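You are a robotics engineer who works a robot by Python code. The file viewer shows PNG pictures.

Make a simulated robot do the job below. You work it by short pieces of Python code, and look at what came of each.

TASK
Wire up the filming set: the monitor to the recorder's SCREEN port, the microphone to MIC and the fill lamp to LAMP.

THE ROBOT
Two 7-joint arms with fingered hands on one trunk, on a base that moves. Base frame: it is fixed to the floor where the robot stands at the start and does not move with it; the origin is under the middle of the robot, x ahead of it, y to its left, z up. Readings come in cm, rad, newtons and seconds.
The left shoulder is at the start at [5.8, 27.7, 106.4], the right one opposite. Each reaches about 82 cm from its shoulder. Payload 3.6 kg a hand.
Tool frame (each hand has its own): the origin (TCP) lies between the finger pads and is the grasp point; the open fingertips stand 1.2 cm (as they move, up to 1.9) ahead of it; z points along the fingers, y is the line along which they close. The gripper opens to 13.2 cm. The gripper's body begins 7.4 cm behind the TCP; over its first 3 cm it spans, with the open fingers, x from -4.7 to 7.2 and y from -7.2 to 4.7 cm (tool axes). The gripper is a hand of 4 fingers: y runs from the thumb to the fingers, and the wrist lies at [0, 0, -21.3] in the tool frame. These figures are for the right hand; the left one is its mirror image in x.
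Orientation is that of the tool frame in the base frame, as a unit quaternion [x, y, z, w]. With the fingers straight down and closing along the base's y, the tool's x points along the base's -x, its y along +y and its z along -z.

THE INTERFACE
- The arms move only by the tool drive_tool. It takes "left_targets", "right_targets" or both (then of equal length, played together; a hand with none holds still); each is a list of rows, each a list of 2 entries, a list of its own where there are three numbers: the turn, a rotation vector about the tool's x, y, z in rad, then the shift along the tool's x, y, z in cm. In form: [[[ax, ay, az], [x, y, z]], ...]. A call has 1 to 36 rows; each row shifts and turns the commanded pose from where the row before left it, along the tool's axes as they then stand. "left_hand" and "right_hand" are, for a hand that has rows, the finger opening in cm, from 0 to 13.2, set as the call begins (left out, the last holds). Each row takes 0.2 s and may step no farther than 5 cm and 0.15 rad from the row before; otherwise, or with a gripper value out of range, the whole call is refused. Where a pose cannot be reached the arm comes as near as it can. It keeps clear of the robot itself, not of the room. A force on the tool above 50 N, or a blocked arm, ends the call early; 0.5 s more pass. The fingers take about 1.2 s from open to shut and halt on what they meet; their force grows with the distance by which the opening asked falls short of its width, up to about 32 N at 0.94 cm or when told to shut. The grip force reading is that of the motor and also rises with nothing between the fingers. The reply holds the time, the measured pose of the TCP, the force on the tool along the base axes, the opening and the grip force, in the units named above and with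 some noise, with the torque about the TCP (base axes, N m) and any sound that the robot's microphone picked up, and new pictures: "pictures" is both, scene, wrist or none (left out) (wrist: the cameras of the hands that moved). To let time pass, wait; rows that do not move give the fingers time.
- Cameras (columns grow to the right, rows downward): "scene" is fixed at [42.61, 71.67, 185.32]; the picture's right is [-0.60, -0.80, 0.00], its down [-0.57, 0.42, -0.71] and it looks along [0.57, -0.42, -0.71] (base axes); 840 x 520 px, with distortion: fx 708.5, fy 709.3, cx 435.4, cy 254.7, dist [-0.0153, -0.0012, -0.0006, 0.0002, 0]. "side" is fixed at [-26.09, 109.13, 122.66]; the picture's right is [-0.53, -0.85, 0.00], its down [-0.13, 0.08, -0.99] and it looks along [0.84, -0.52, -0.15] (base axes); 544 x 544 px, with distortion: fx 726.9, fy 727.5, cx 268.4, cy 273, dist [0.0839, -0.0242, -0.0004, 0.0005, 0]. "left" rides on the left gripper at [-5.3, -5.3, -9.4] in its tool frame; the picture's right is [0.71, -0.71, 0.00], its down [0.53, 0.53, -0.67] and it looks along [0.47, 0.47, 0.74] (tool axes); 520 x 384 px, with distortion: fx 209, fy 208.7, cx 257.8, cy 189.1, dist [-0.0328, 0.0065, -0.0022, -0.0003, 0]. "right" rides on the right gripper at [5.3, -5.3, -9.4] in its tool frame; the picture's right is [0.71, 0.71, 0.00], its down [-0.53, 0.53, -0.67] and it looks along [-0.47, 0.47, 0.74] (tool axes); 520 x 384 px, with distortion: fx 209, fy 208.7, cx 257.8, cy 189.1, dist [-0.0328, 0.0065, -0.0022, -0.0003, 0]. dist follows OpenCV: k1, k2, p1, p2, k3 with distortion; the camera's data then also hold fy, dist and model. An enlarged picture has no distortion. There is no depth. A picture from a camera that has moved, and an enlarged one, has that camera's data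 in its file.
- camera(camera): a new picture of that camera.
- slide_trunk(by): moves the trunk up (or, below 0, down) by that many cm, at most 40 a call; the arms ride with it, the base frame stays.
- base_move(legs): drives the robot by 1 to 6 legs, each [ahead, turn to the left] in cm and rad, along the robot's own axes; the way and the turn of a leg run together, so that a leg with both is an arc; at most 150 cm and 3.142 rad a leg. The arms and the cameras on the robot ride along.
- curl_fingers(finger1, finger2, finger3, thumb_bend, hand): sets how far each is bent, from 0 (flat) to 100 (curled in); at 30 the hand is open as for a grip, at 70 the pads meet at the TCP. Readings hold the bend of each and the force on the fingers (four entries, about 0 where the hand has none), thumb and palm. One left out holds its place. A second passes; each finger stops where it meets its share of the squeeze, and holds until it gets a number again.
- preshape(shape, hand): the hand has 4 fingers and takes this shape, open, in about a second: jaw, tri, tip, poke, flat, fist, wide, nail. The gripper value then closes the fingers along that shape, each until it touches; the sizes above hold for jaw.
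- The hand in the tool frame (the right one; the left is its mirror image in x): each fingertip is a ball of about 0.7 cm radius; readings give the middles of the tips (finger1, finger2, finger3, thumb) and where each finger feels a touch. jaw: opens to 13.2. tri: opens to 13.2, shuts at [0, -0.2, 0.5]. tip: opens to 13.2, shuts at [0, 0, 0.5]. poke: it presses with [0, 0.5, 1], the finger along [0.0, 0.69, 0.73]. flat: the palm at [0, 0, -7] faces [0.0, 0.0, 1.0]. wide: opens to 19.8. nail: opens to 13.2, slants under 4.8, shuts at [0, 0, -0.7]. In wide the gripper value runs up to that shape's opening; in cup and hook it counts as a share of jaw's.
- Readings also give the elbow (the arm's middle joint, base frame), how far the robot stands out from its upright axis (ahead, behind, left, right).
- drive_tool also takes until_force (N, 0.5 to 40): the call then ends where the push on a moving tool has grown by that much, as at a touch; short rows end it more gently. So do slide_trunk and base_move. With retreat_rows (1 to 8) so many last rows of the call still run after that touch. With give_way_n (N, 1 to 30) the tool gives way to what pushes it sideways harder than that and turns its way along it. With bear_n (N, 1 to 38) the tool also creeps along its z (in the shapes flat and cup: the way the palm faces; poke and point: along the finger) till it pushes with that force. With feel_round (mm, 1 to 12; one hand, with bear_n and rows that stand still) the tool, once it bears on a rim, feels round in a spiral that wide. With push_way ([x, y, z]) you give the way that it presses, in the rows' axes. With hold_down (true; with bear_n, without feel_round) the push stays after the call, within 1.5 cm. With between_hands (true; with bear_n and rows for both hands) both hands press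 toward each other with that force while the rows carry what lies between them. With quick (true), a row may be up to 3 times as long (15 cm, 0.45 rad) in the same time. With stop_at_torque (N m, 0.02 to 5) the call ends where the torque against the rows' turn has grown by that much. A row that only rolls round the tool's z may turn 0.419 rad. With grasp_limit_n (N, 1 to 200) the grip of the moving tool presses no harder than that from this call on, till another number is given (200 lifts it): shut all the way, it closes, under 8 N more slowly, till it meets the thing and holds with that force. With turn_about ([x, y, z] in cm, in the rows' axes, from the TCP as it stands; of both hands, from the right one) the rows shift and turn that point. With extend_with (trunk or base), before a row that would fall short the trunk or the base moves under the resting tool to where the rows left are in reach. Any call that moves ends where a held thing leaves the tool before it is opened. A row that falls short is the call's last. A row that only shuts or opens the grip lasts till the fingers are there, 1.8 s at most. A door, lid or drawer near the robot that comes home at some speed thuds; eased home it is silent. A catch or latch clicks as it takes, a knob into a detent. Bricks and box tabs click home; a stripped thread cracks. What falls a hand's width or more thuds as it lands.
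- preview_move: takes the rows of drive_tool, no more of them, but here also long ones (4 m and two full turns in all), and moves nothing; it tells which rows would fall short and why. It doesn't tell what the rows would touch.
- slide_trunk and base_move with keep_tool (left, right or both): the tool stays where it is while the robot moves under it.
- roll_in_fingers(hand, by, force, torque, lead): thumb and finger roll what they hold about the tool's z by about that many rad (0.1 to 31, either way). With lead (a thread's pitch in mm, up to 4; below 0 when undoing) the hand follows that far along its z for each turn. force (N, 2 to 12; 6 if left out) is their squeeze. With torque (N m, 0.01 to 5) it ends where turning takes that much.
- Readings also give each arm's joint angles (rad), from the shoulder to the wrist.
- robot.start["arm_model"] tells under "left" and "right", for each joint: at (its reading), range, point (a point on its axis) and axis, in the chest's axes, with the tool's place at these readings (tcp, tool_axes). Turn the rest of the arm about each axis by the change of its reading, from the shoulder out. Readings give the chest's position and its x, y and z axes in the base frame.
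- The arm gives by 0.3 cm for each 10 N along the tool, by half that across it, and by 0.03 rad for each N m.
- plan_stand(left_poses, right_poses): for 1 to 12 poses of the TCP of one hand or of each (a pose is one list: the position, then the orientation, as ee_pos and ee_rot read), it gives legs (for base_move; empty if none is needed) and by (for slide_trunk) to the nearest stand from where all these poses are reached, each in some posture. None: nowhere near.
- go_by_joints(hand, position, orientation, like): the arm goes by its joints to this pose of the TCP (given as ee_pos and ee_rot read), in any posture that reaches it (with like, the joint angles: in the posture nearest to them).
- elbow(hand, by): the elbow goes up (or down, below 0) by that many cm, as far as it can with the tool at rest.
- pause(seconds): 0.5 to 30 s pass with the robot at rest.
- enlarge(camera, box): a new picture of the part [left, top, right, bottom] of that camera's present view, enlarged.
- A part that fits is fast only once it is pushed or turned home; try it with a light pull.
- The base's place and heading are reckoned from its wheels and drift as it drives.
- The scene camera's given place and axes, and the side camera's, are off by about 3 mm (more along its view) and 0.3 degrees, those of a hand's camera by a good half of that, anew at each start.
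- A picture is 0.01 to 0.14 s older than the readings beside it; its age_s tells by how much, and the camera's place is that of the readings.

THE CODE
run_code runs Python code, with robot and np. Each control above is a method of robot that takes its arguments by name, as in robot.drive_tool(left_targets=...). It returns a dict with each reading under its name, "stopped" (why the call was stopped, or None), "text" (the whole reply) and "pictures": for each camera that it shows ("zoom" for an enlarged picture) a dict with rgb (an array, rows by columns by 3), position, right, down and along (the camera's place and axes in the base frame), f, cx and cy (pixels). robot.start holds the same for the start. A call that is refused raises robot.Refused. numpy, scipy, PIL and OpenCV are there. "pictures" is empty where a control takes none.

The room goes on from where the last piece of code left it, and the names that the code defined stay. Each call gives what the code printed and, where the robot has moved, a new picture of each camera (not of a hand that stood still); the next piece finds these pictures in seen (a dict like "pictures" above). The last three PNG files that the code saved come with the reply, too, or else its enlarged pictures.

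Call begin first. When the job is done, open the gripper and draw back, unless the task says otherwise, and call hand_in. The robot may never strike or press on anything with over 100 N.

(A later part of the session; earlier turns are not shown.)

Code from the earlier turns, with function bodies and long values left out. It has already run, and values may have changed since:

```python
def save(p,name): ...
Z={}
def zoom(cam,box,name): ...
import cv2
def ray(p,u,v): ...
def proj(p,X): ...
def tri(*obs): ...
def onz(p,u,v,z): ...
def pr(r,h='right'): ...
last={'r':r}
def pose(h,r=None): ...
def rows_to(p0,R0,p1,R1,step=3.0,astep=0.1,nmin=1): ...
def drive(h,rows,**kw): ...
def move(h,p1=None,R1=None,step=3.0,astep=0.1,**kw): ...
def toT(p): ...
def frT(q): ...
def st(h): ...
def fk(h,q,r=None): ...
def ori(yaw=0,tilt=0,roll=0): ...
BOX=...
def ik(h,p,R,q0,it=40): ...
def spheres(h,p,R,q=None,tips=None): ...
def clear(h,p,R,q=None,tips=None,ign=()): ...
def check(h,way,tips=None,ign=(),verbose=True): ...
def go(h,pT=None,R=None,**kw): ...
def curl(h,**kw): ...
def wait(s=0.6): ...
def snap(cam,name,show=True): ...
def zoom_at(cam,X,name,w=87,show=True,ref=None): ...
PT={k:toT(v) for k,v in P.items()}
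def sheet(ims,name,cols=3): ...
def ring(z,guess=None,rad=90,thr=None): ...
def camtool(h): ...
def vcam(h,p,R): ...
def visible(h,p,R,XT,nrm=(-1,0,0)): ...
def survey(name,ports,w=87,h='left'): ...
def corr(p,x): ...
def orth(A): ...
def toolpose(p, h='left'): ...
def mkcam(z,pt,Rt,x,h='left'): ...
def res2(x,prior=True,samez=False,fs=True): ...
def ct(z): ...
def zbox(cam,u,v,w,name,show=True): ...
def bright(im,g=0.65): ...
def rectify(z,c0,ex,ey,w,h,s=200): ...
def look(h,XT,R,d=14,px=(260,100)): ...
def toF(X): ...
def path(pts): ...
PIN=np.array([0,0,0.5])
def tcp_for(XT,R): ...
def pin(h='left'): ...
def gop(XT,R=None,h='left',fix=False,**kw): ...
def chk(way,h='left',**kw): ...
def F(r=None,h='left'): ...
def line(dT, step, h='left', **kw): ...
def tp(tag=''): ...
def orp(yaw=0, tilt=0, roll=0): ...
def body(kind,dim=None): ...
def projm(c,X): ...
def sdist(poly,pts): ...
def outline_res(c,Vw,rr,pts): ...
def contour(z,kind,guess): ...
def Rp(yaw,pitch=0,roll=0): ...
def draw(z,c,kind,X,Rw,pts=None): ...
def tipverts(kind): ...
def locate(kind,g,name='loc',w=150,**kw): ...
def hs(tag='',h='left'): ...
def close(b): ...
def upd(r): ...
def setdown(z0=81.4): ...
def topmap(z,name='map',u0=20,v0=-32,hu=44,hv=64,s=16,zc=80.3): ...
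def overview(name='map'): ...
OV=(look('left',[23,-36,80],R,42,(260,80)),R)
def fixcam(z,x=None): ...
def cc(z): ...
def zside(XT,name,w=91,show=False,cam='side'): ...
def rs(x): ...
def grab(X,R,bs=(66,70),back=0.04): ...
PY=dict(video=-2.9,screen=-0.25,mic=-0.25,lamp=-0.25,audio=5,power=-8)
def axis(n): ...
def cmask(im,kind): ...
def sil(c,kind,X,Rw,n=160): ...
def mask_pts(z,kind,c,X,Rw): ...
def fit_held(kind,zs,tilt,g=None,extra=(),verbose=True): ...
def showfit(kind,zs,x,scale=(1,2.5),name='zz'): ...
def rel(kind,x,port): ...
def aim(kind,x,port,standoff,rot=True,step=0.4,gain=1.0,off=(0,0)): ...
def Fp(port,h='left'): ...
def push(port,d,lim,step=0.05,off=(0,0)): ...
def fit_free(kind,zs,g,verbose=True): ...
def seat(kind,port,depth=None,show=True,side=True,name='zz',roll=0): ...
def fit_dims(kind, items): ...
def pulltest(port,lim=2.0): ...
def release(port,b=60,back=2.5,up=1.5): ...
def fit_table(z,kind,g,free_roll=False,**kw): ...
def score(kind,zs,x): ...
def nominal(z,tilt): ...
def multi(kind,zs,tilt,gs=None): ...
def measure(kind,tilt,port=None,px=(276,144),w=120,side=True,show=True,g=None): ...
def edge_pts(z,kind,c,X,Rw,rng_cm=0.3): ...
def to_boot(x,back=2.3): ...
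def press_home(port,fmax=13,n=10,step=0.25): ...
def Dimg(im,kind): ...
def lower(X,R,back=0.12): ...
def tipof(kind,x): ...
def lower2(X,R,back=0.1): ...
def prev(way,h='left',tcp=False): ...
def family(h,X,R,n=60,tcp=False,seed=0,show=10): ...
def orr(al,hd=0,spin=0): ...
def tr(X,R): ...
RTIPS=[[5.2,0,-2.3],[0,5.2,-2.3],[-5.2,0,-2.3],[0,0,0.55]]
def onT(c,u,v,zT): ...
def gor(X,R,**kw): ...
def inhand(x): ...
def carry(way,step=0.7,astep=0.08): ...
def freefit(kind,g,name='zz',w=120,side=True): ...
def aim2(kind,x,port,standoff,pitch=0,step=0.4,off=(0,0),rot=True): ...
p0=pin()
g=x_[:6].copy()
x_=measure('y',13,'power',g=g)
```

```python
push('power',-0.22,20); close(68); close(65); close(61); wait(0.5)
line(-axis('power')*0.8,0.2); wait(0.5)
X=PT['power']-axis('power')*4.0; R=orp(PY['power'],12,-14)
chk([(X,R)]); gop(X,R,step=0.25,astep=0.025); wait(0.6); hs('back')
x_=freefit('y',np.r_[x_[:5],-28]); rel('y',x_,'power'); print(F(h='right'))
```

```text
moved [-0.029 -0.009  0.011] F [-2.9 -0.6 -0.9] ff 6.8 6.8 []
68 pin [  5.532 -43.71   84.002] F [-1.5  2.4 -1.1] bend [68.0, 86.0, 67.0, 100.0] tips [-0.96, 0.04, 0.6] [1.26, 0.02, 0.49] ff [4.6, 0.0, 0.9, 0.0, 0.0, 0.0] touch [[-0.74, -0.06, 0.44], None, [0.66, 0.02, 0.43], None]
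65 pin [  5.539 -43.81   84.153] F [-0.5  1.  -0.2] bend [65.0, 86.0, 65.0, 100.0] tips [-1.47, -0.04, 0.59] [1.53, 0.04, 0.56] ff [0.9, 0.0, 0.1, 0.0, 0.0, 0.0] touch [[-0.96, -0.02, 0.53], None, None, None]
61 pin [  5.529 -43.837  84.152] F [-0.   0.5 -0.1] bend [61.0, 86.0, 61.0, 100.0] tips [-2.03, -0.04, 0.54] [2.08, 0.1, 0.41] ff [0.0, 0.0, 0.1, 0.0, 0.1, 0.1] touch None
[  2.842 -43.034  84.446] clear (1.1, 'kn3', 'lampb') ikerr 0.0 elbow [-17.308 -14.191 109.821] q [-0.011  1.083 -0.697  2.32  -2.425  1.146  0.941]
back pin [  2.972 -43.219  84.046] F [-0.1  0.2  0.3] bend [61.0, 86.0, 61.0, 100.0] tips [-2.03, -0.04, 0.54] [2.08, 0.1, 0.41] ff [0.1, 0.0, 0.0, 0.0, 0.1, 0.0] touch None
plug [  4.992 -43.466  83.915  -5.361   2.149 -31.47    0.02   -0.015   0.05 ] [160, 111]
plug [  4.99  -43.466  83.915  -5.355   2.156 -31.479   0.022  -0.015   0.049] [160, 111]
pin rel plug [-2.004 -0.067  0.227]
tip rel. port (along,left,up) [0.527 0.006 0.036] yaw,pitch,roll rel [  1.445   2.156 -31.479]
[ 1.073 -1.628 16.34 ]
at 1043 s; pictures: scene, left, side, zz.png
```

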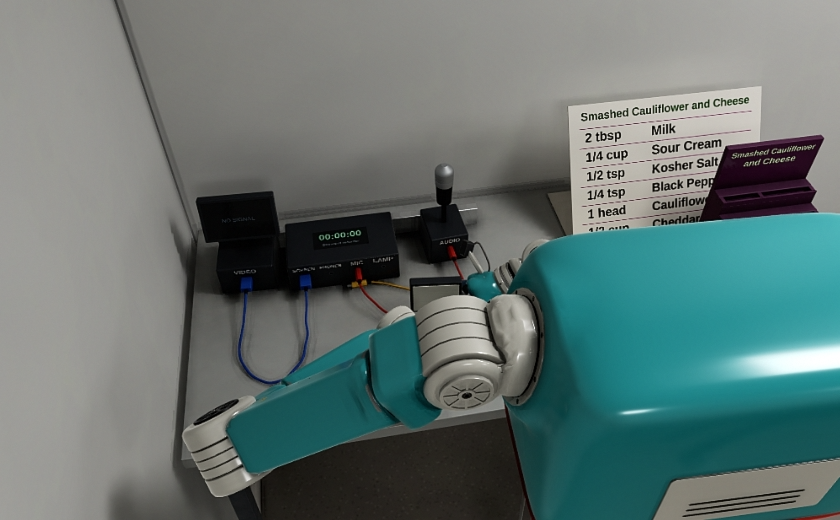

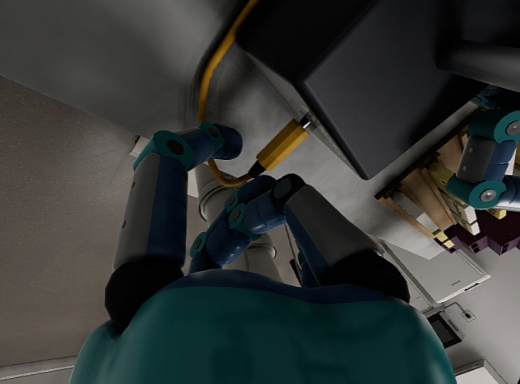

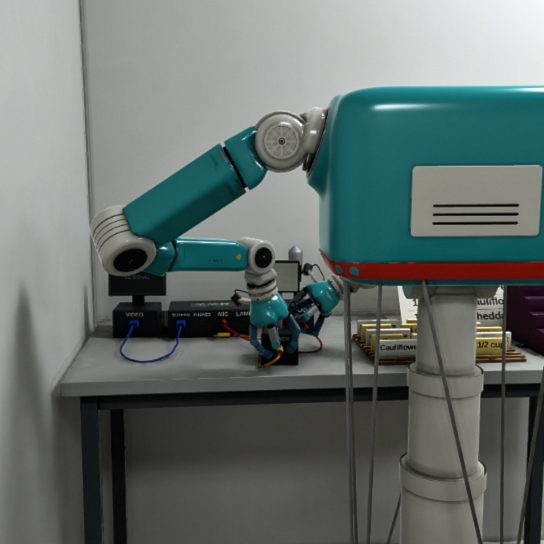

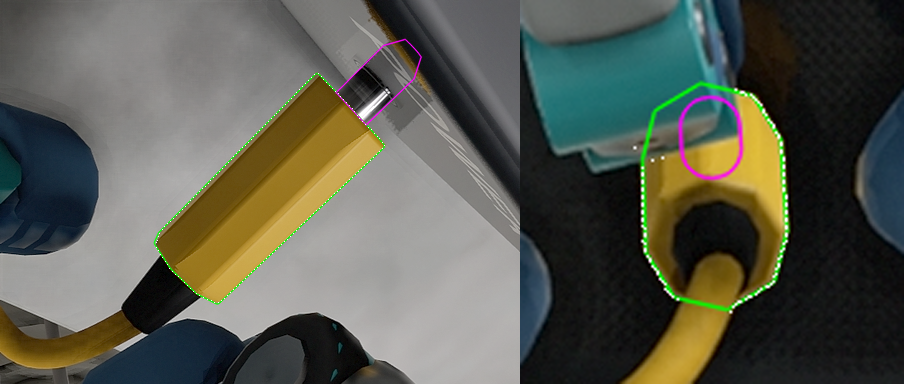

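```python
to_boot(x_,2.22); x_=freefit('y',x_)
pt,Rt=toolpose(Z['hw'])[:2]; now=toT(pt+Rt.apply(PIN)); e=Rp(*x_[3:5],0).inv().apply(now-x_[:3]-x_[6:9]); print(e)
if max(abs(e[1]),abs(e[2]))>0.1:
    to_boot(x_,2.22); x_=freefit('y',x_)
close(67); close(72)
def press2(port,fmax=13,n=10,step=0.2):
    snapped=False
    for k in range(n):
        f=Fp(port); r=line(Rp(PY[port]).apply([step,np.clip(f[1]*0.03,-0.04,0.04),np.clip(f[2]*0.03,-0.04,0.04)]),0.05,until_force=8.0); t=r['text']; r=wait(0.5); t+=r['text']
        snapped|='snap' in t; print(k,'pin',pin(),'F',np.round(Fp(port),1),'ff',r['left_finger forces'],'right',np.round(F(h='right'),1),toT(r['right_ee_pos']))
        if Fp(port)[0]<-fmax or r['left_finger forces'][0]<2: break
    return snapped
sn=press2('power',12.5,9); print('snapped',sn)
z1=zoom_at('left',frT(PT['power']-axis('power')*1.5),'a',w=140,show=False); z2=zside(PT['power'],'b',w=90); sheet([z1['rgb'],z2['rgb']],'zz2')
```

```text
shift [-0.212 -0.042 -0.237]
plug [  5.018 -43.47   83.892  -5.738   1.775 -31.639   0.034   0.042   0.073] [160, 98]
plug [  5.019 -43.47   83.892  -5.738   1.774 -31.646   0.033   0.042   0.074] [160, 98]
pin rel plug [-2.199 -0.036 -0.055]
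[-2.199 -0.06  -0.028]
67 pin [  2.882 -43.198  83.886] F [-0.  -0.1 -0. ] bend [67.0, 86.0, 67.0, 100.0] tips [-1.2, 0.01, 0.48] [1.2, -0.05, 0.6] ff [0.0, 0.0, 0.0, 0.0, 0.0, 0.0] touch None
72 pin [  2.847 -43.194  83.886] F [-0.7  0.1  0.2] bend [69.0, 86.0, 69.0, 100.0] tips [-0.82, -0.02, 0.61] [0.69, -0.01, 0.54] ff [8.4, 0.0, 7.8, 0.1, 0.0, 0.0] touch [[-0.43, 0.07, 0.55], None, [0.25, -0.05, 0.58], None]
0 pin [  2.877 -43.188  83.915] F [-3.9  0.2  0.3] ff [9.4, 0.1, 8.3, 0.0, 0.0, 0.1] right [ 1.  -0.8 16.6] [ 15.409 -46.015  87.76 ]
1 pin [  2.951 -43.228  83.885] F [-6.1 -0.3 -0.1] ff [9.4, 0.0, 8.9, 0.1, 0.1, 0.0] right [ 1.4 -0.8 15.9] [ 15.404 -46.029  87.74 ]
2 pin [  2.946 -43.174  83.695] F [-8.9  0.3  0.1] ff [10.1, 0.0, 9.9, 0.0, 0.1, 0.1] right [ 2.2 -0.8 15.1] [ 15.396 -46.056  87.72 ]
3 pin [  3.103 -43.306  83.785] F [-9.6  0.2 -0.4] ff [10.9, 0.0, 10.4, 0.0, 0.1, 0.0] right [ 2.  -0.8 15. ] [ 15.405 -46.051  87.73 ]
4 pin [  3.159 -43.219  83.834] F [-12.6   0.6   0.6] ff [13.0, 0.0, 12.2, 0.0, 0.1, 0.1] right [ 2.8 -0.5 15.1] [ 15.4   -46.042  87.73 ]
snapped False
at 1056 s; pictures: scene, left, side, zz.png, zz2.png
```

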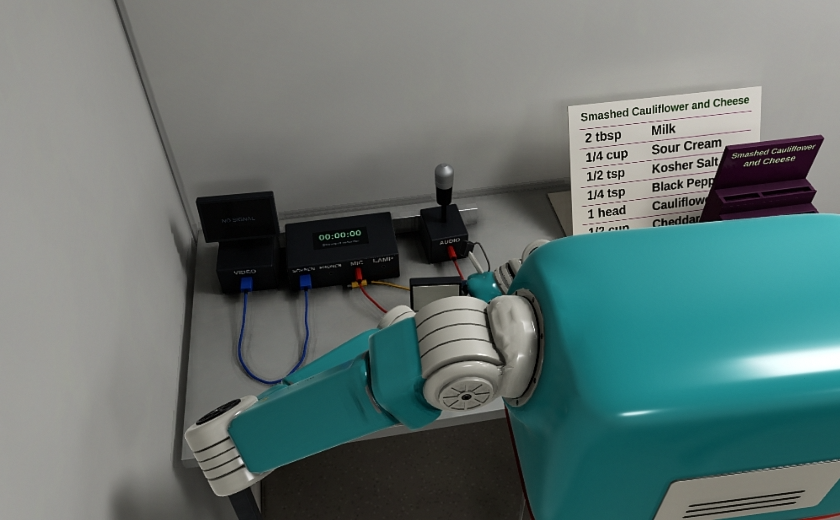

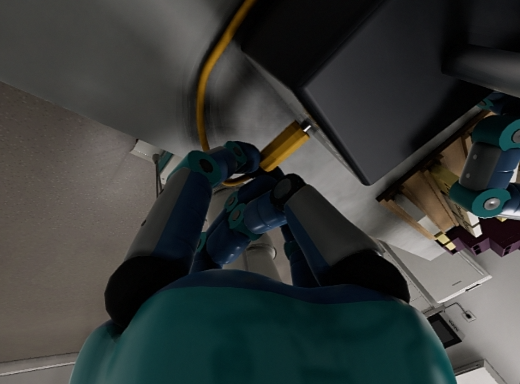

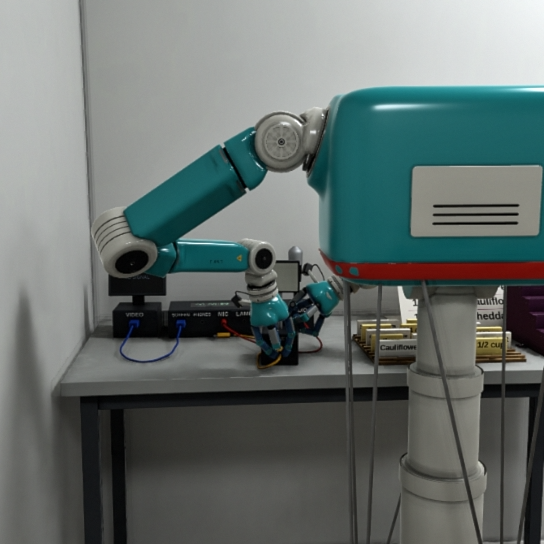

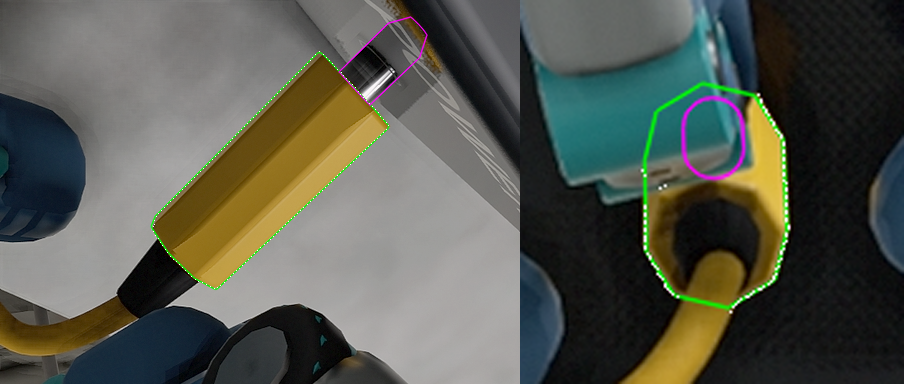

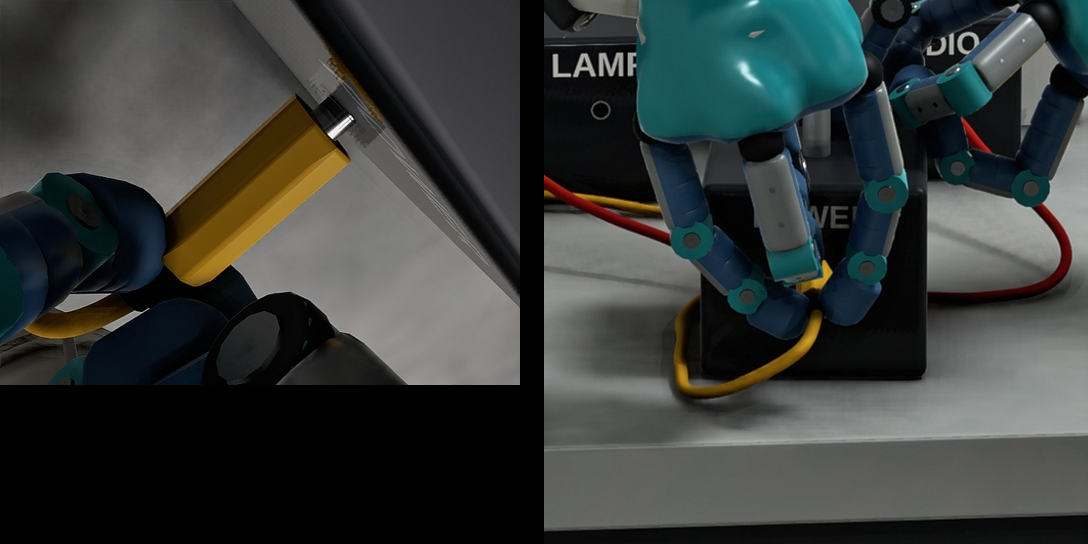

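```python
x2=freefit('y',x_); rel('y',x2,'power'); hs()
z=zoom_at('left',frT(PT['power']-axis('power')*0.5),'pz',w=87,show=False)
ex=-Rp(PY['power']).apply([0,1,0]); ey=-axis('power')
im=rectify(z,PT['power']-axis('power')*1.0,ex,ey,4,4,s=120); im=np.ascontiguousarray(bright(im,0.6)); cv2.line(im,(0,120),(480,120),(0,255,0),1); cv2.line(im,(240,0),(240,30),(0,255,0),1)
sheet([im,bright(z['rgb'],0.6)],'pz')
```

```text
plug [  5.042 -43.497  83.745  -6.97    3.751 -29.47   -0.005  -0.048  -0.001] [143, 25]
plug [  5.042 -43.497  83.744  -6.993   3.742 -29.411  -0.006  -0.048  -0.001] [143, 24]
pin rel plug [-1.905 -0.082  0.199]
tip rel. port (along,left,up) [ 0.58  -0.088 -0.067] yaw,pitch,roll rel [ -0.193   3.742 -29.411]
 pin [  3.159 -43.219  83.834] F [-12.4   2.1   0.6] bend [69.0, 86.0, 69.0, 100.0] tips [-0.7, 0.01, 0.52] [0.82, 0.0, 0.59] ff [13.0, 0.0, 12.2, 0.0, 0.1, 0.1] touch [[-0.39, -0.06, 0.71], None, [0.48, -0.03, 0.7], None]
at 1056 s; pictures: zz.png, pz.png
```

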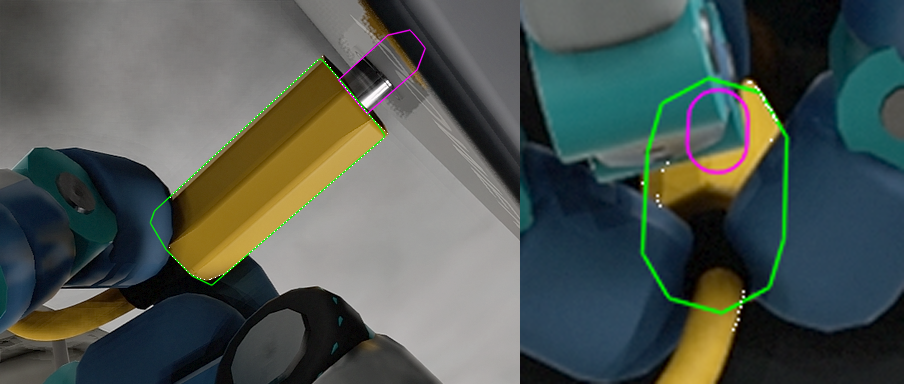

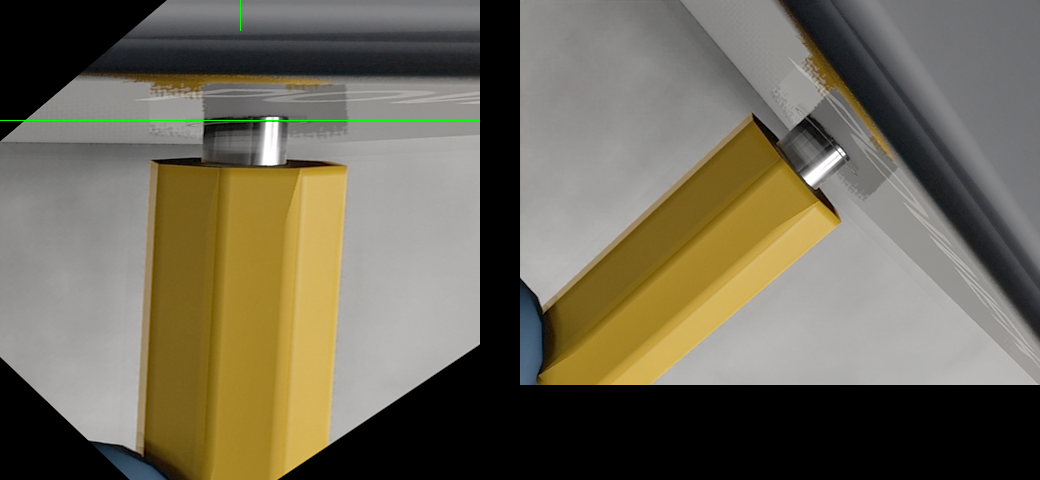

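```python
def wig(port,d,step=0.04):
    r=line(Rp(PY[port]).apply(d),step,until_force=10.0); t=r['text']; r=wait(0.5); t+=r['text']
    print(d,'pin',Rp(PY[port]).inv().apply(pin()-PT[port]),'F',np.round(Fp(port),1),'ff',r['left_finger forces'][0],r['left_finger forces'][2],'right',np.round(F(h='right'),1),'SNAP' if 'snap' in t else '')
    return 'snap' in t
sn=wig('power',[0,-0.06,0.14])
if not sn: sn=wig('power',[0,-0.04,0.1])
for k in range(3):
    if sn or Fp('power')[0]<-15.5: break
    sn=wig('power',[0.13,0,0])
x2=freefit('y',x_); rel('y',x2,'power')
```

```text
[0, -0.06, 0.14] pin [-3.676 -0.073 -0.097] F [-12.    1.3  -0.2] ff 13.4 11.4 right [ 2.2 -1.  14.9] 
['heard: snap']
[0, -0.04, 0.1] pin [-3.484  0.021 -0.057] F [-10.3   0.8   0. ] ff 12.8 10.6 right [ 2.2 -0.7 15.4] SNAP
plug [  5.337 -43.545  83.867  -4.54    2.972 -30.317  -0.005   0.052  -0.062] [143, 23]
plug [  5.75  -43.585  83.779  -3.852   3.834 -29.124   0.009   0.018   0.002] [140, 23]
pin rel plug [-2.357 -0.052  0.386]
tip rel. port (along,left,up) [ 1.29   0.042 -0.029] yaw,pitch,roll rel [  2.948   3.834 -29.124]
at 1058 s; pictures: scene, side, zz.png
```

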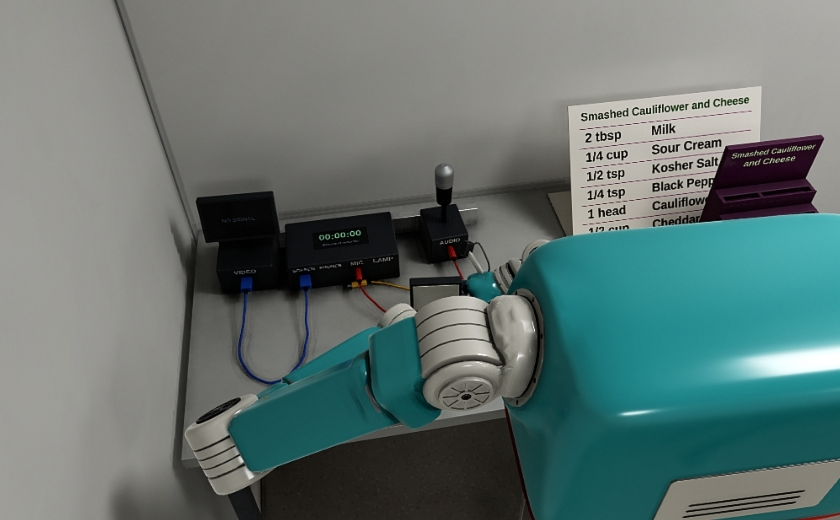

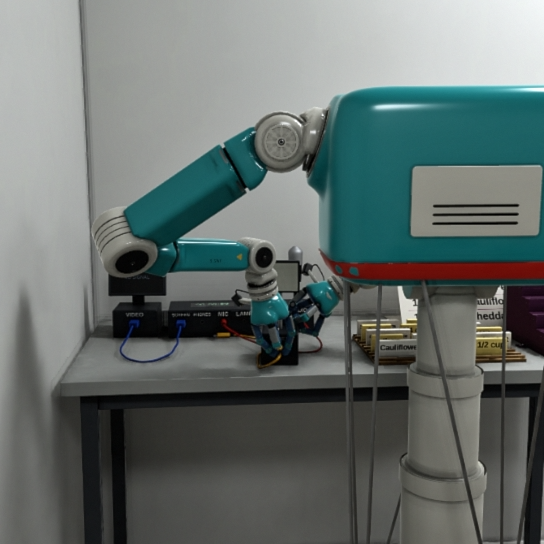

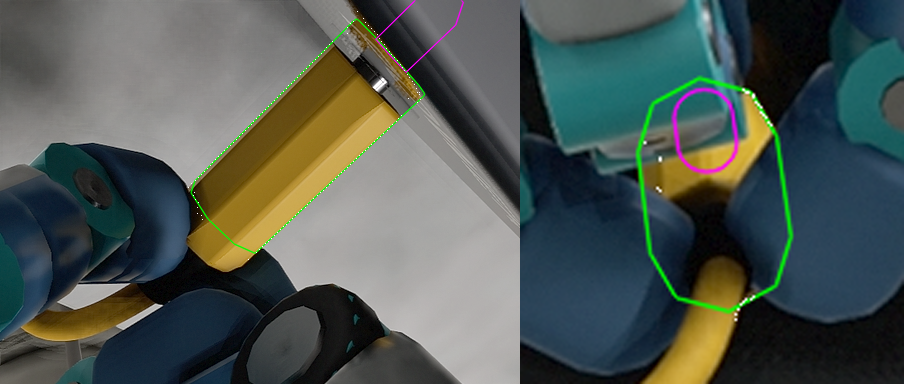

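```python
for k in range(5):
    f=Fp('power')
    if f[0]<-15: break
    wig('power',[0.13,np.clip(f[1]*0.03,-0.03,0.03),0.02])
def gapview(port,name='pz'):
    z=zoom_at('left',frT(PT[port]-axis(port)*0.5),'pz',w=87,show=False)
    ex=-Rp(PY[port]).apply([0,1,0]); ey=-axis(port)
    im=rectify(z,PT[port]-axis(port)*1.0,ex,ey,4,4,s=120); im=np.ascontiguousarray(bright(im,0.6)); cv2.line(im,(0,120),(100,120),(0,255,0),1); cv2.line(im,(380,120),(480,120),(0,255,0),1); cv2.line(im,(240,0),(240,30),(0,255,0),1)
    sheet([im,bright(z['rgb'],0.6)],name)
gapview('power')
```

```text
[0.13, np.float64(0.02523478999615922), 0.02] pin [-3.486 -0.137  0.013] F [-9.6  1.1 -0.1] ff 13.0 10.4 right [ 1.9 -0.5 15.5] 
[0.13, np.float64(0.03), 0.02] pin [-3.427 -0.012 -0.017] F [-10.8   1.3  -0.4] ff 13.4 10.8 right [ 2.4 -0.9 16.1] 
[0.13, np.float64(0.03), 0.02] pin [-3.439  0.003 -0.057] F [-13.4   0.7   0.2] ff 13.7 12.5 right [ 1.9 -1.2 15.2] 
[0.13, np.float64(0.020681500477175405), 0.02] pin [-3.419  0.006 -0.028] F [-14.9   1.4   1.3] ff 15.2 13.2 right [ 2.8 -1.3 14.9] 
[0.13, np.float64(0.03), 0.02] pin [-3.411  0.012 -0.028] F [-16.5   1.2   1.5] ff 15.2 14.2 right [ 1.6 -2.  16.2]
at 1066 s; pictures: scene, side, pz.png
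```

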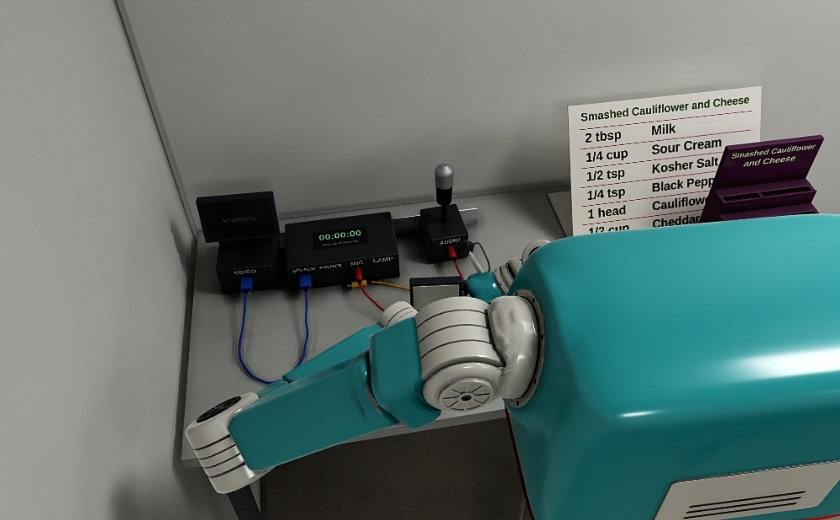

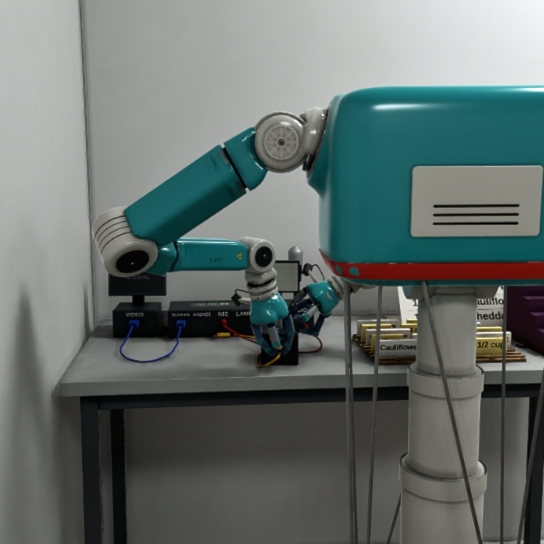

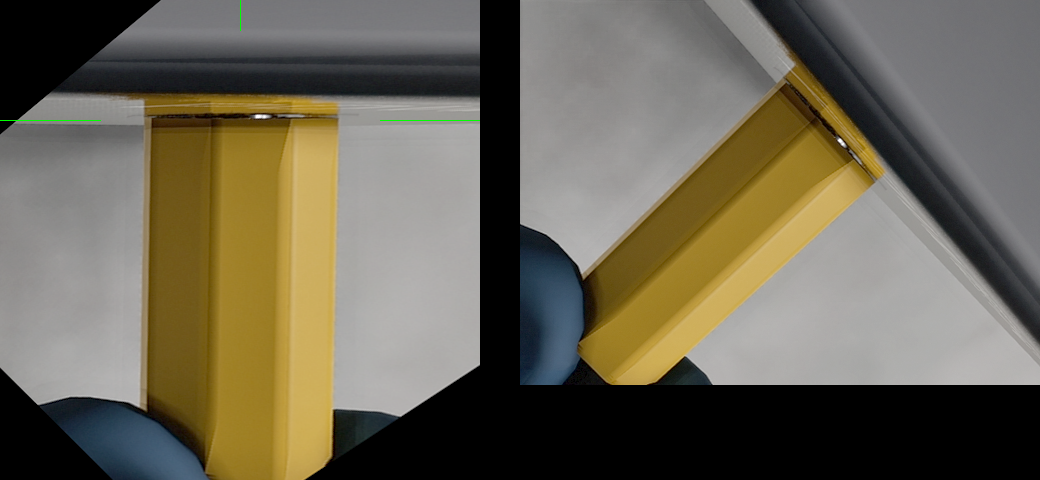

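```python
pulltest('power'); gapview('power','pz')
push('power',0.5,6); push('power',-0.25,20); release('power',back=0.9,up=1.2); hs('rel')
x_=seat('y','power',roll=-30); print(F(h='right'))
```

```text
pull [2.8 0.3 0.2] steps 8
STOPPED: stopped in row 10 (left hand): the force on the tool changed by as much as was asked; the comma
moved [ 0.062 -0.04  -0.011] F [-1.7  1.4  0.2] ff 10.9 9.2 []
moved [-0.056  0.047  0.04 ] F [ 1.8 -0.4 -0.1] ff 9.1 9.0 []
rel pin [  2.382 -43.084  85.395] F [-0.2  0.4  0. ] bend [60.0, 86.0, 60.0, 100.0] tips [-2.32, -0.02, 0.47] [2.27, 0.01, 0.54] ff [0.0, 0.1, 0.0, 0.0, 0.0, 0.0] touch None
plug [  5.376 -43.466  83.985  -6.856   0.427 -31.785  -0.004  -0.011  -0.033] [153, 146]
tip rel. port (along,left,up) [ 0.912 -0.013  0.032] yaw,pitch,roll rel [ -0.056   0.427 -31.785]
[ 0.461 -1.688 15.   ]
at 1089 s; pictures: scene, left, side, pz.png, zz.png
```

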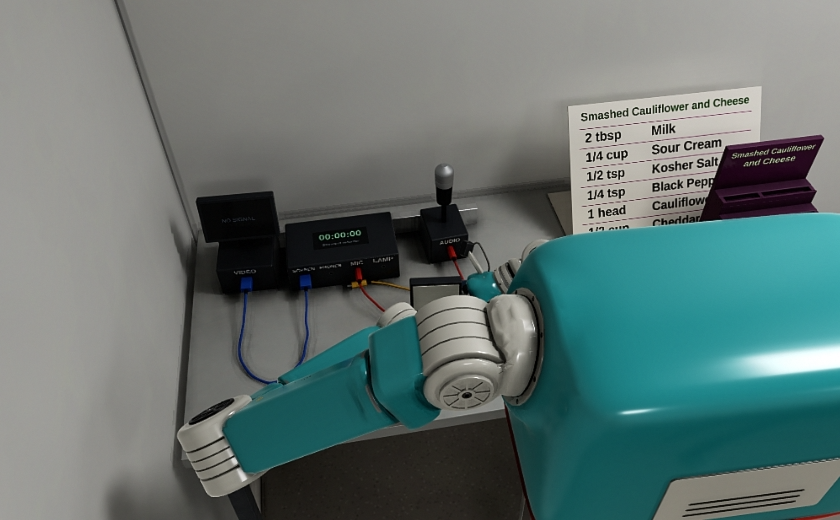

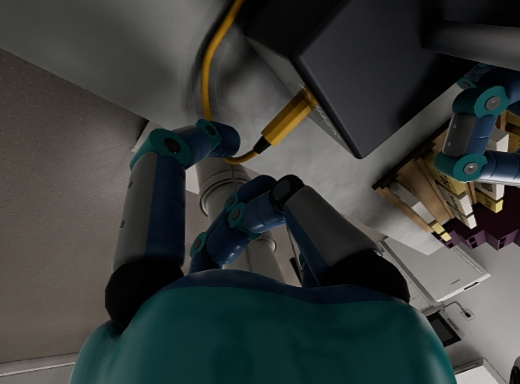

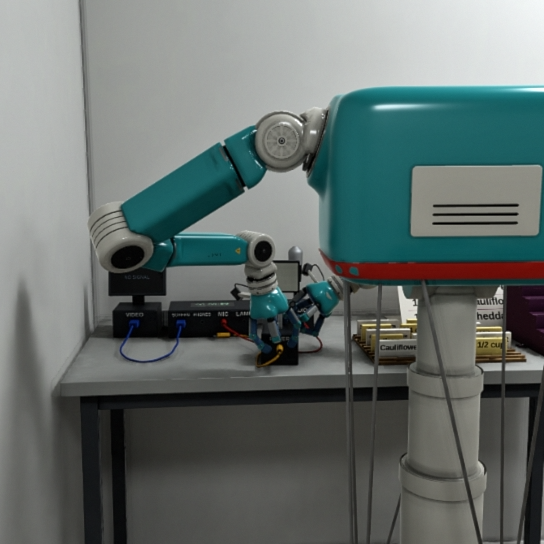

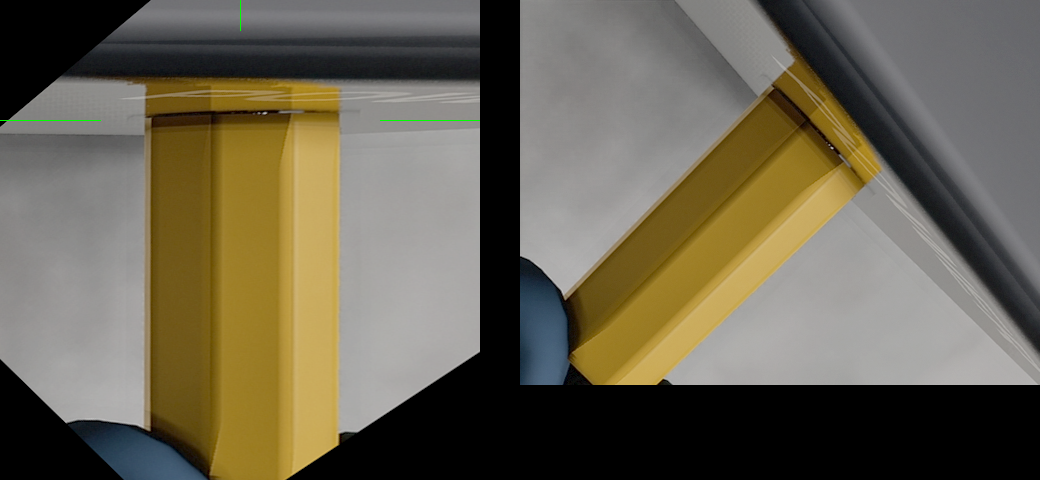

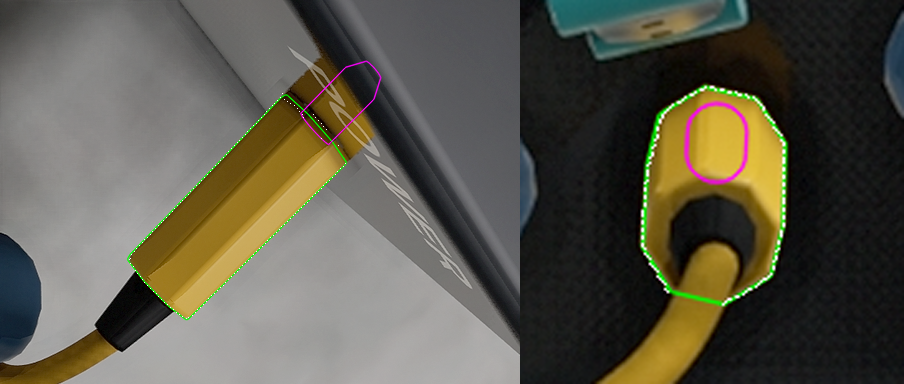

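```python
line([0,0,1.5],0.2,h='right'); wait(0.5); st('right')
r=gor([15.6,-52,89.5],orr(56),step=0.6,until_force=4.0); st('right')
way=[([2.0,-41,87.5],orp(-7,12,-14)),([4,-35,91],orp(-7,8,-8)),([9,-32,101],orp(-5,3,0))]
w=chk(way); r=prev(way)
if w>1:
    for X,R in way:
        r=gop(X,R,step=1.2,astep=0.06); st('left')
        if r['stopped']: break
    if check('left',[(OV[0],OV[1])])>1: im=overview()
```

```text
right T [ 15.436 -46.024  88.45 ] elbow [  1.856 -87.829 109.26 ] F [-0.224 -0.004  0.2  ] q [ 1.009 -0.115 -1.292  0.888 -1.407  0.515 -0.951]
right T [ 15.581 -52.453  89.92 ] elbow [  4.191 -95.52  110.13 ] F [ 0.078  0.717 -0.1  ] q [ 1.028  0.145 -1.381  1.216 -1.433  0.461 -0.794]
[  1.911 -40.87   87.975] clear (3.8, 'tip0', 'lampb') ikerr 0.0 elbow [-18.213 -12.063 113.582] q [-0.062  1.212 -0.596  2.418 -2.327  1.131  0.944]
[  3.939 -34.923  91.49 ] clear (3.0, 'elbow', 'wall') ikerr 0.0 elbow [-16.62  -10.231 119.84 ] q [-0.006  1.411 -0.496  2.385 -2.071  1.159  0.857]
[  8.974 -31.998 101.499] clear (3.0, 'elbow', 'wall') ikerr 0.0 elbow [-11.705 -10.613 124.05 ] q [ 0.336  1.489 -0.419  2.312 -1.725  1.503  0.843]
3 rows: every row is in reach
left fingertips at the last pose, as now bent (base frame): [[108.3, 38.0, 100.8], [107.4, 35.8, 103.5], [105.8, 34.1, 100.9], [104.8, 37.5, 105.0]]
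left T [  1.936 -40.774  87.8  ] elbow [-18.46  -11.776 113.93 ] F [-0.547  0.617  0.1  ] q [-0.08   1.222 -0.588  2.421 -2.325  1.11   0.937]
left T [  3.977 -34.819  91.45 ] elbow [-16.753 -10.267 120.15 ] F [ 0.652  1.129 -0.2  ] q [-0.021  1.415 -0.482  2.398 -2.073  1.162  0.859]
left T [  9.003 -32.022 101.52 ] elbow [-11.903 -10.662 124.13 ] F [-0.135  0.043 -0.7  ] q [ 0.325  1.491 -0.401  2.328 -1.723  1.51   0.85 ]
[ 13.851 -35.558 110.215] clear (3.6, 'elbow', 'wall') ikerr 0.0 elbow [ -9.345 -11.22  126.238] q [ 0.545  1.499 -0.357  2.432 -1.809  1.516  0.317]
at 1103 s; pictures: scene, right, left, side, map.png
```

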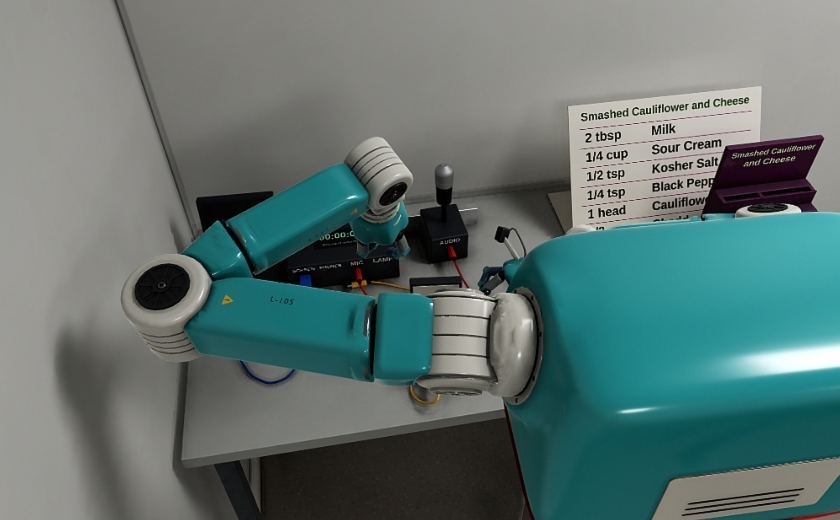

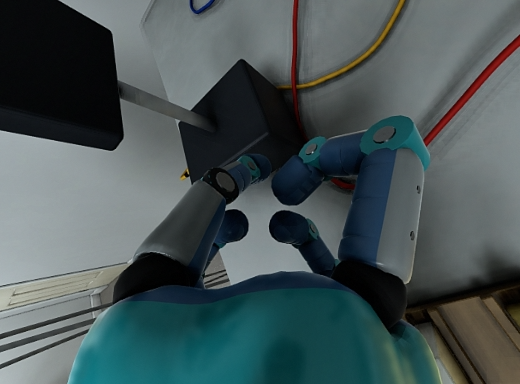

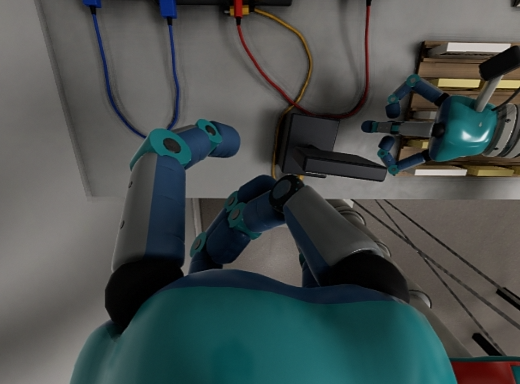

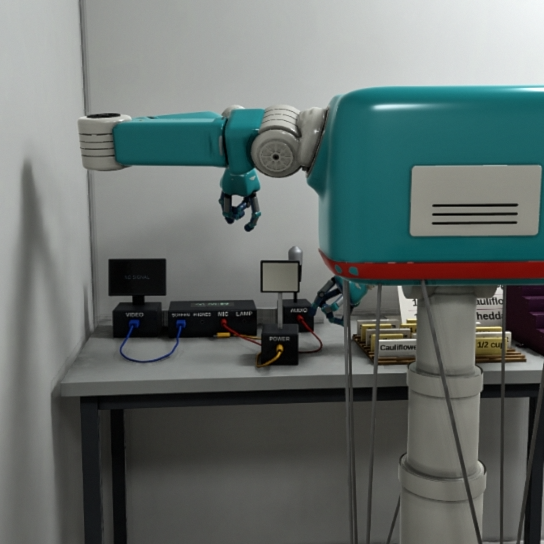

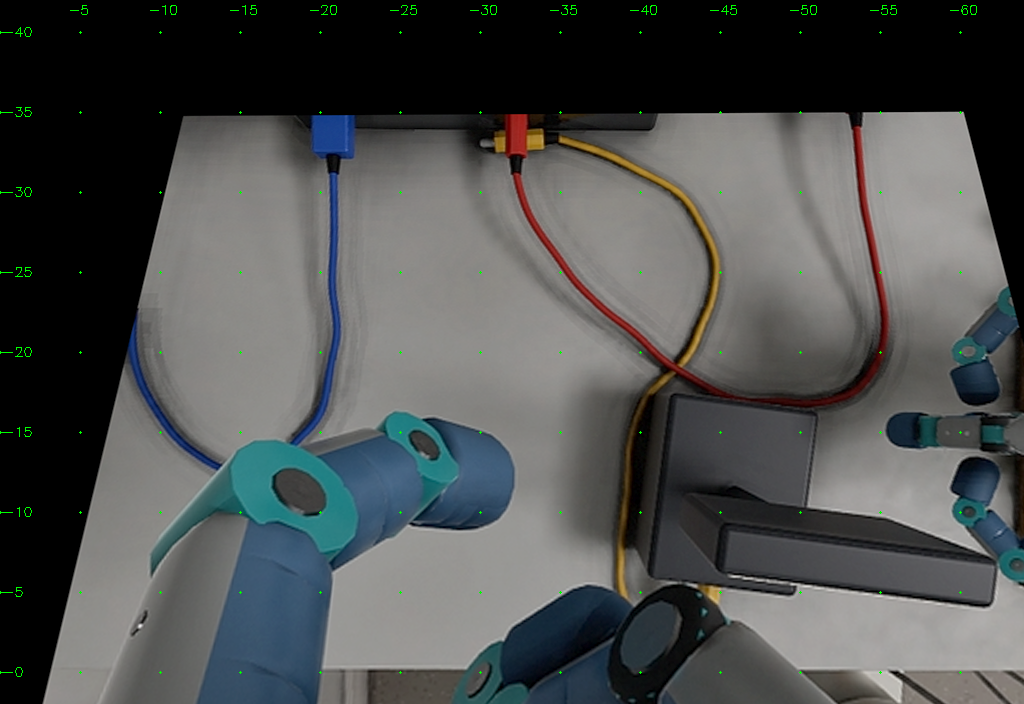

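```python
BOX['rack']=([7,-125,80],[18,-102,92]); BOX['rack2']=([18,-125,80],[35,-102,107]); BOX['yplug2']=([2.8,-44.3,83.3],[7,-42.6,84.7])
wr=[([16,-53,97],orr(56)),([16.5,-53.5,106],orr(54)),([14,-58,114],orr(40)),([8,-78,119],orr(10,0,0)),([5,-86,120],orr(0,0,0))]
w=check('right',[(tr(X,R),R) for X,R in wr],tips=RTIPS)
if w>0.5:
    for X,R in wr:
        r=gor(X,R,step=1.5,astep=0.08)
        if r['stopped']: break
st('right'); st('left')
way=[([23,-38,104],orp(30,0)),([26,-42.5,95],orp(65,0)),([26.3,-42.7,81],orp(65,0)),([22.8,-50.5,81],orp(65,0))]
chk(way)
```

```text
[ 16.    -53.456  97.308] clear (4.0, 'tip3', 'lamph') ikerr 0.0 elbow [  6.616 -97.808 115.247] q [ 1.183  0.258 -1.387  1.408 -1.489  0.474 -0.543]
[ 16.5   -53.945 106.323] clear (4.5, 'tip3', 'lamph') ikerr 0.0 elbow [  8.548 -98.839 121.769] q [ 1.368  0.347 -1.335  1.54  -1.481  0.57  -0.338]
[ 14.    -58.354 114.421] clear (7.9, 'tip3', 'lamph') ikerr 0.0 elbow [   8.816 -100.5    131.504] q [ 1.631  0.488 -1.307  1.715 -1.398  0.838 -0.108]
[  8.    -78.096 119.542] clear (16.0, 'tip3', 'lamph') ikerr 0.0 elbow [   3.13  -110.319  140.836] q [ 1.845  0.908 -1.303  2.076 -1.142  1.345 -0.079]
[  5.   -86.   120.55] clear (22.5, 'tip1', 'rack2') ikerr 0.0 elbow [  -0.502 -114.409  142.387] q [ 1.888  1.085 -1.309  2.222 -1.077  1.504 -0.103]
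right T [  4.999 -86.091 120.73 ] elbow [  -0.183 -114.381  142.04 ] F [-0.124 -0.628 -0.7  ] q [ 1.88   1.084 -1.283  2.225 -1.077  1.52  -0.093]
left T [ 13.717 -35.532 110.29 ] elbow [ -9.452 -11.45  126.72 ] F [-0.397 -0.32  -0.3  ] q [ 0.541  1.511 -0.342  2.45  -1.801  1.518  0.337]
[ 23.  -38.  104.5] clear (4.6, 'elbow', 'wall') ikerr 0.0 elbow [  2.077 -19.504 118.175] q [ 0.833  1.007 -0.585  1.784 -1.828  1.864  1.349]
[ 26.  -42.5  95.5] clear (7.4, 'kn0', 'lamph') ikerr 0.0 elbow [  3.652 -24.52  112.882] q [ 0.793  0.779 -0.669  1.584 -2.057  1.754  1.902]
[ 26.3 -42.7  81.5] clear (0.1, 'fore', 'lamph') ikerr 0.0 elbow [  2.079 -27.699 107.908] q [ 0.686  0.631 -0.787  1.285 -2.216  1.453  1.771]
[ 22.8 -50.5  81.5] clear (-3.2, 'fore', 'lamph') ikerr 0.0 elbow [  2.038 -30.608 106.138] q [ 0.677  0.527 -0.845  1.416 -2.296  1.522  1.974]
at 1113 s; pictures: scene, right, side
```

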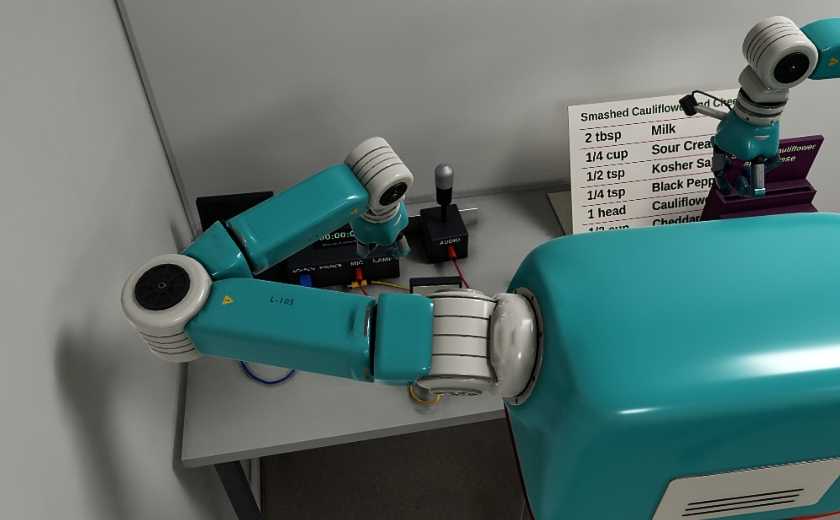

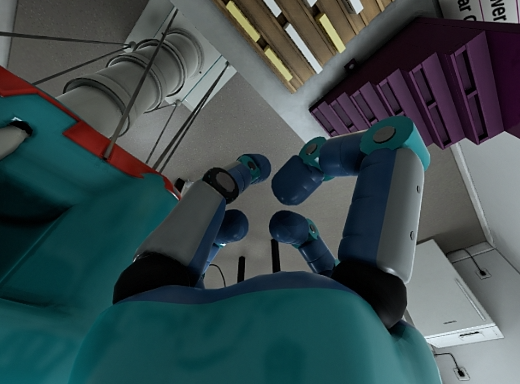

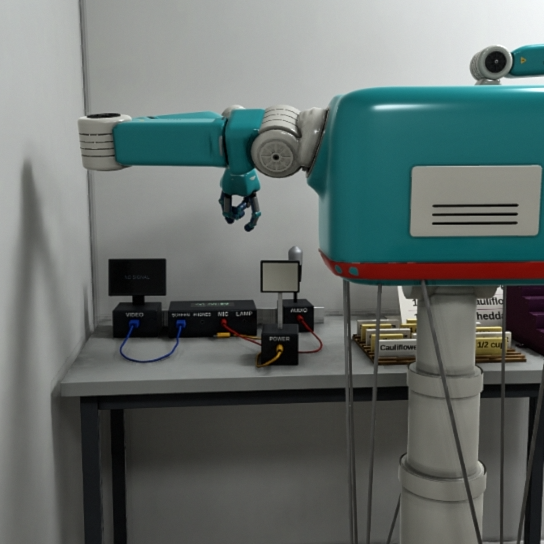

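```python
gop([24,-37,104],orp(30,0),step=1.5); st('left')
r=upd(robot.elbow(hand='left',by=20)); st('left')
way=[([26,-42.5,95],orp(65,0)),([26.3,-42.7,81],orp(65,0)),([22.8,-50.5,81],orp(65,0))]
chk(way)
print('grasp and port poses'); chk([([29,-44,90],orp(40,15)),([29,-44,81],orp(40,15)),([29,-38,84.3],orp(0,15)),([31.6,-37.8,84.3],orp(0,13))])
```

```text
left T [ 23.929 -37.239 104.51 ] elbow [  2.286 -18.664 120.89 ] F [ 1.122 -0.205 -1.1  ] q [ 0.913  1.082 -0.714  1.742 -1.751  1.765  1.323]
left T [ 24.035 -37.184 104.37 ] elbow [  3.398 -22.685 140.63 ] F [-0.323  0.621  0.7  ] q [ 1.901  1.183 -2.175  1.749 -1.159  0.998  1.23 ]
[ 26.  -42.5  95.5] clear (7.7, 'kn0', 'lamph') ikerr 0.0 elbow [  9.174 -29.218 136.245] q [ 1.762  0.889 -2.243  1.589 -1.136  0.788  1.926]
[ 26.3 -42.7  81.5] clear (0.3, 'tip0', 'table') ikerr 0.0 elbow [ 11.317 -32.404 125.319] q [ 1.446  0.675 -2.237  1.285 -1.173  0.635  1.885]
[ 22.8 -50.5  81.5] clear (0.3, 'tip0', 'table') ikerr 0.0 elbow [ 12.467 -37.755 126.642] q [ 1.542  0.518 -2.309  1.412 -1.252  0.564  2.193]
grasp and port poses
[ 28.901 -44.083  90.483] clear (5.6, 'tip2', 'rec') ikerr 0.0 elbow [ 11.549 -34.528 133.276] q [ 1.71   0.682 -2.309  1.541 -1.549  0.705  1.947]
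[ 28.901 -44.083  81.483] clear (0.3, 'tip0', 'table') ikerr 0.0 elbow [ 12.257 -36.548 125.735] q [ 1.505  0.546 -2.324  1.323 -1.608  0.621  1.971]
[ 28.871 -38.     84.783] clear (0.9, 'tip2', 'table') ikerr 0.01 elbow [ 10.523 -29.918 130.008] q [ 1.577  0.791 -2.42   1.499 -1.664  0.351  1.225]
[ 31.488 -37.8    84.787] clear (0.6, 'kn3', 'rec') ikerr 0.0 elbow [ 10.557 -29.834 128.206] q [ 1.513  0.782 -2.315  1.335 -1.36   0.446  0.859]
at 1119 s; pictures: scene, left, side
```

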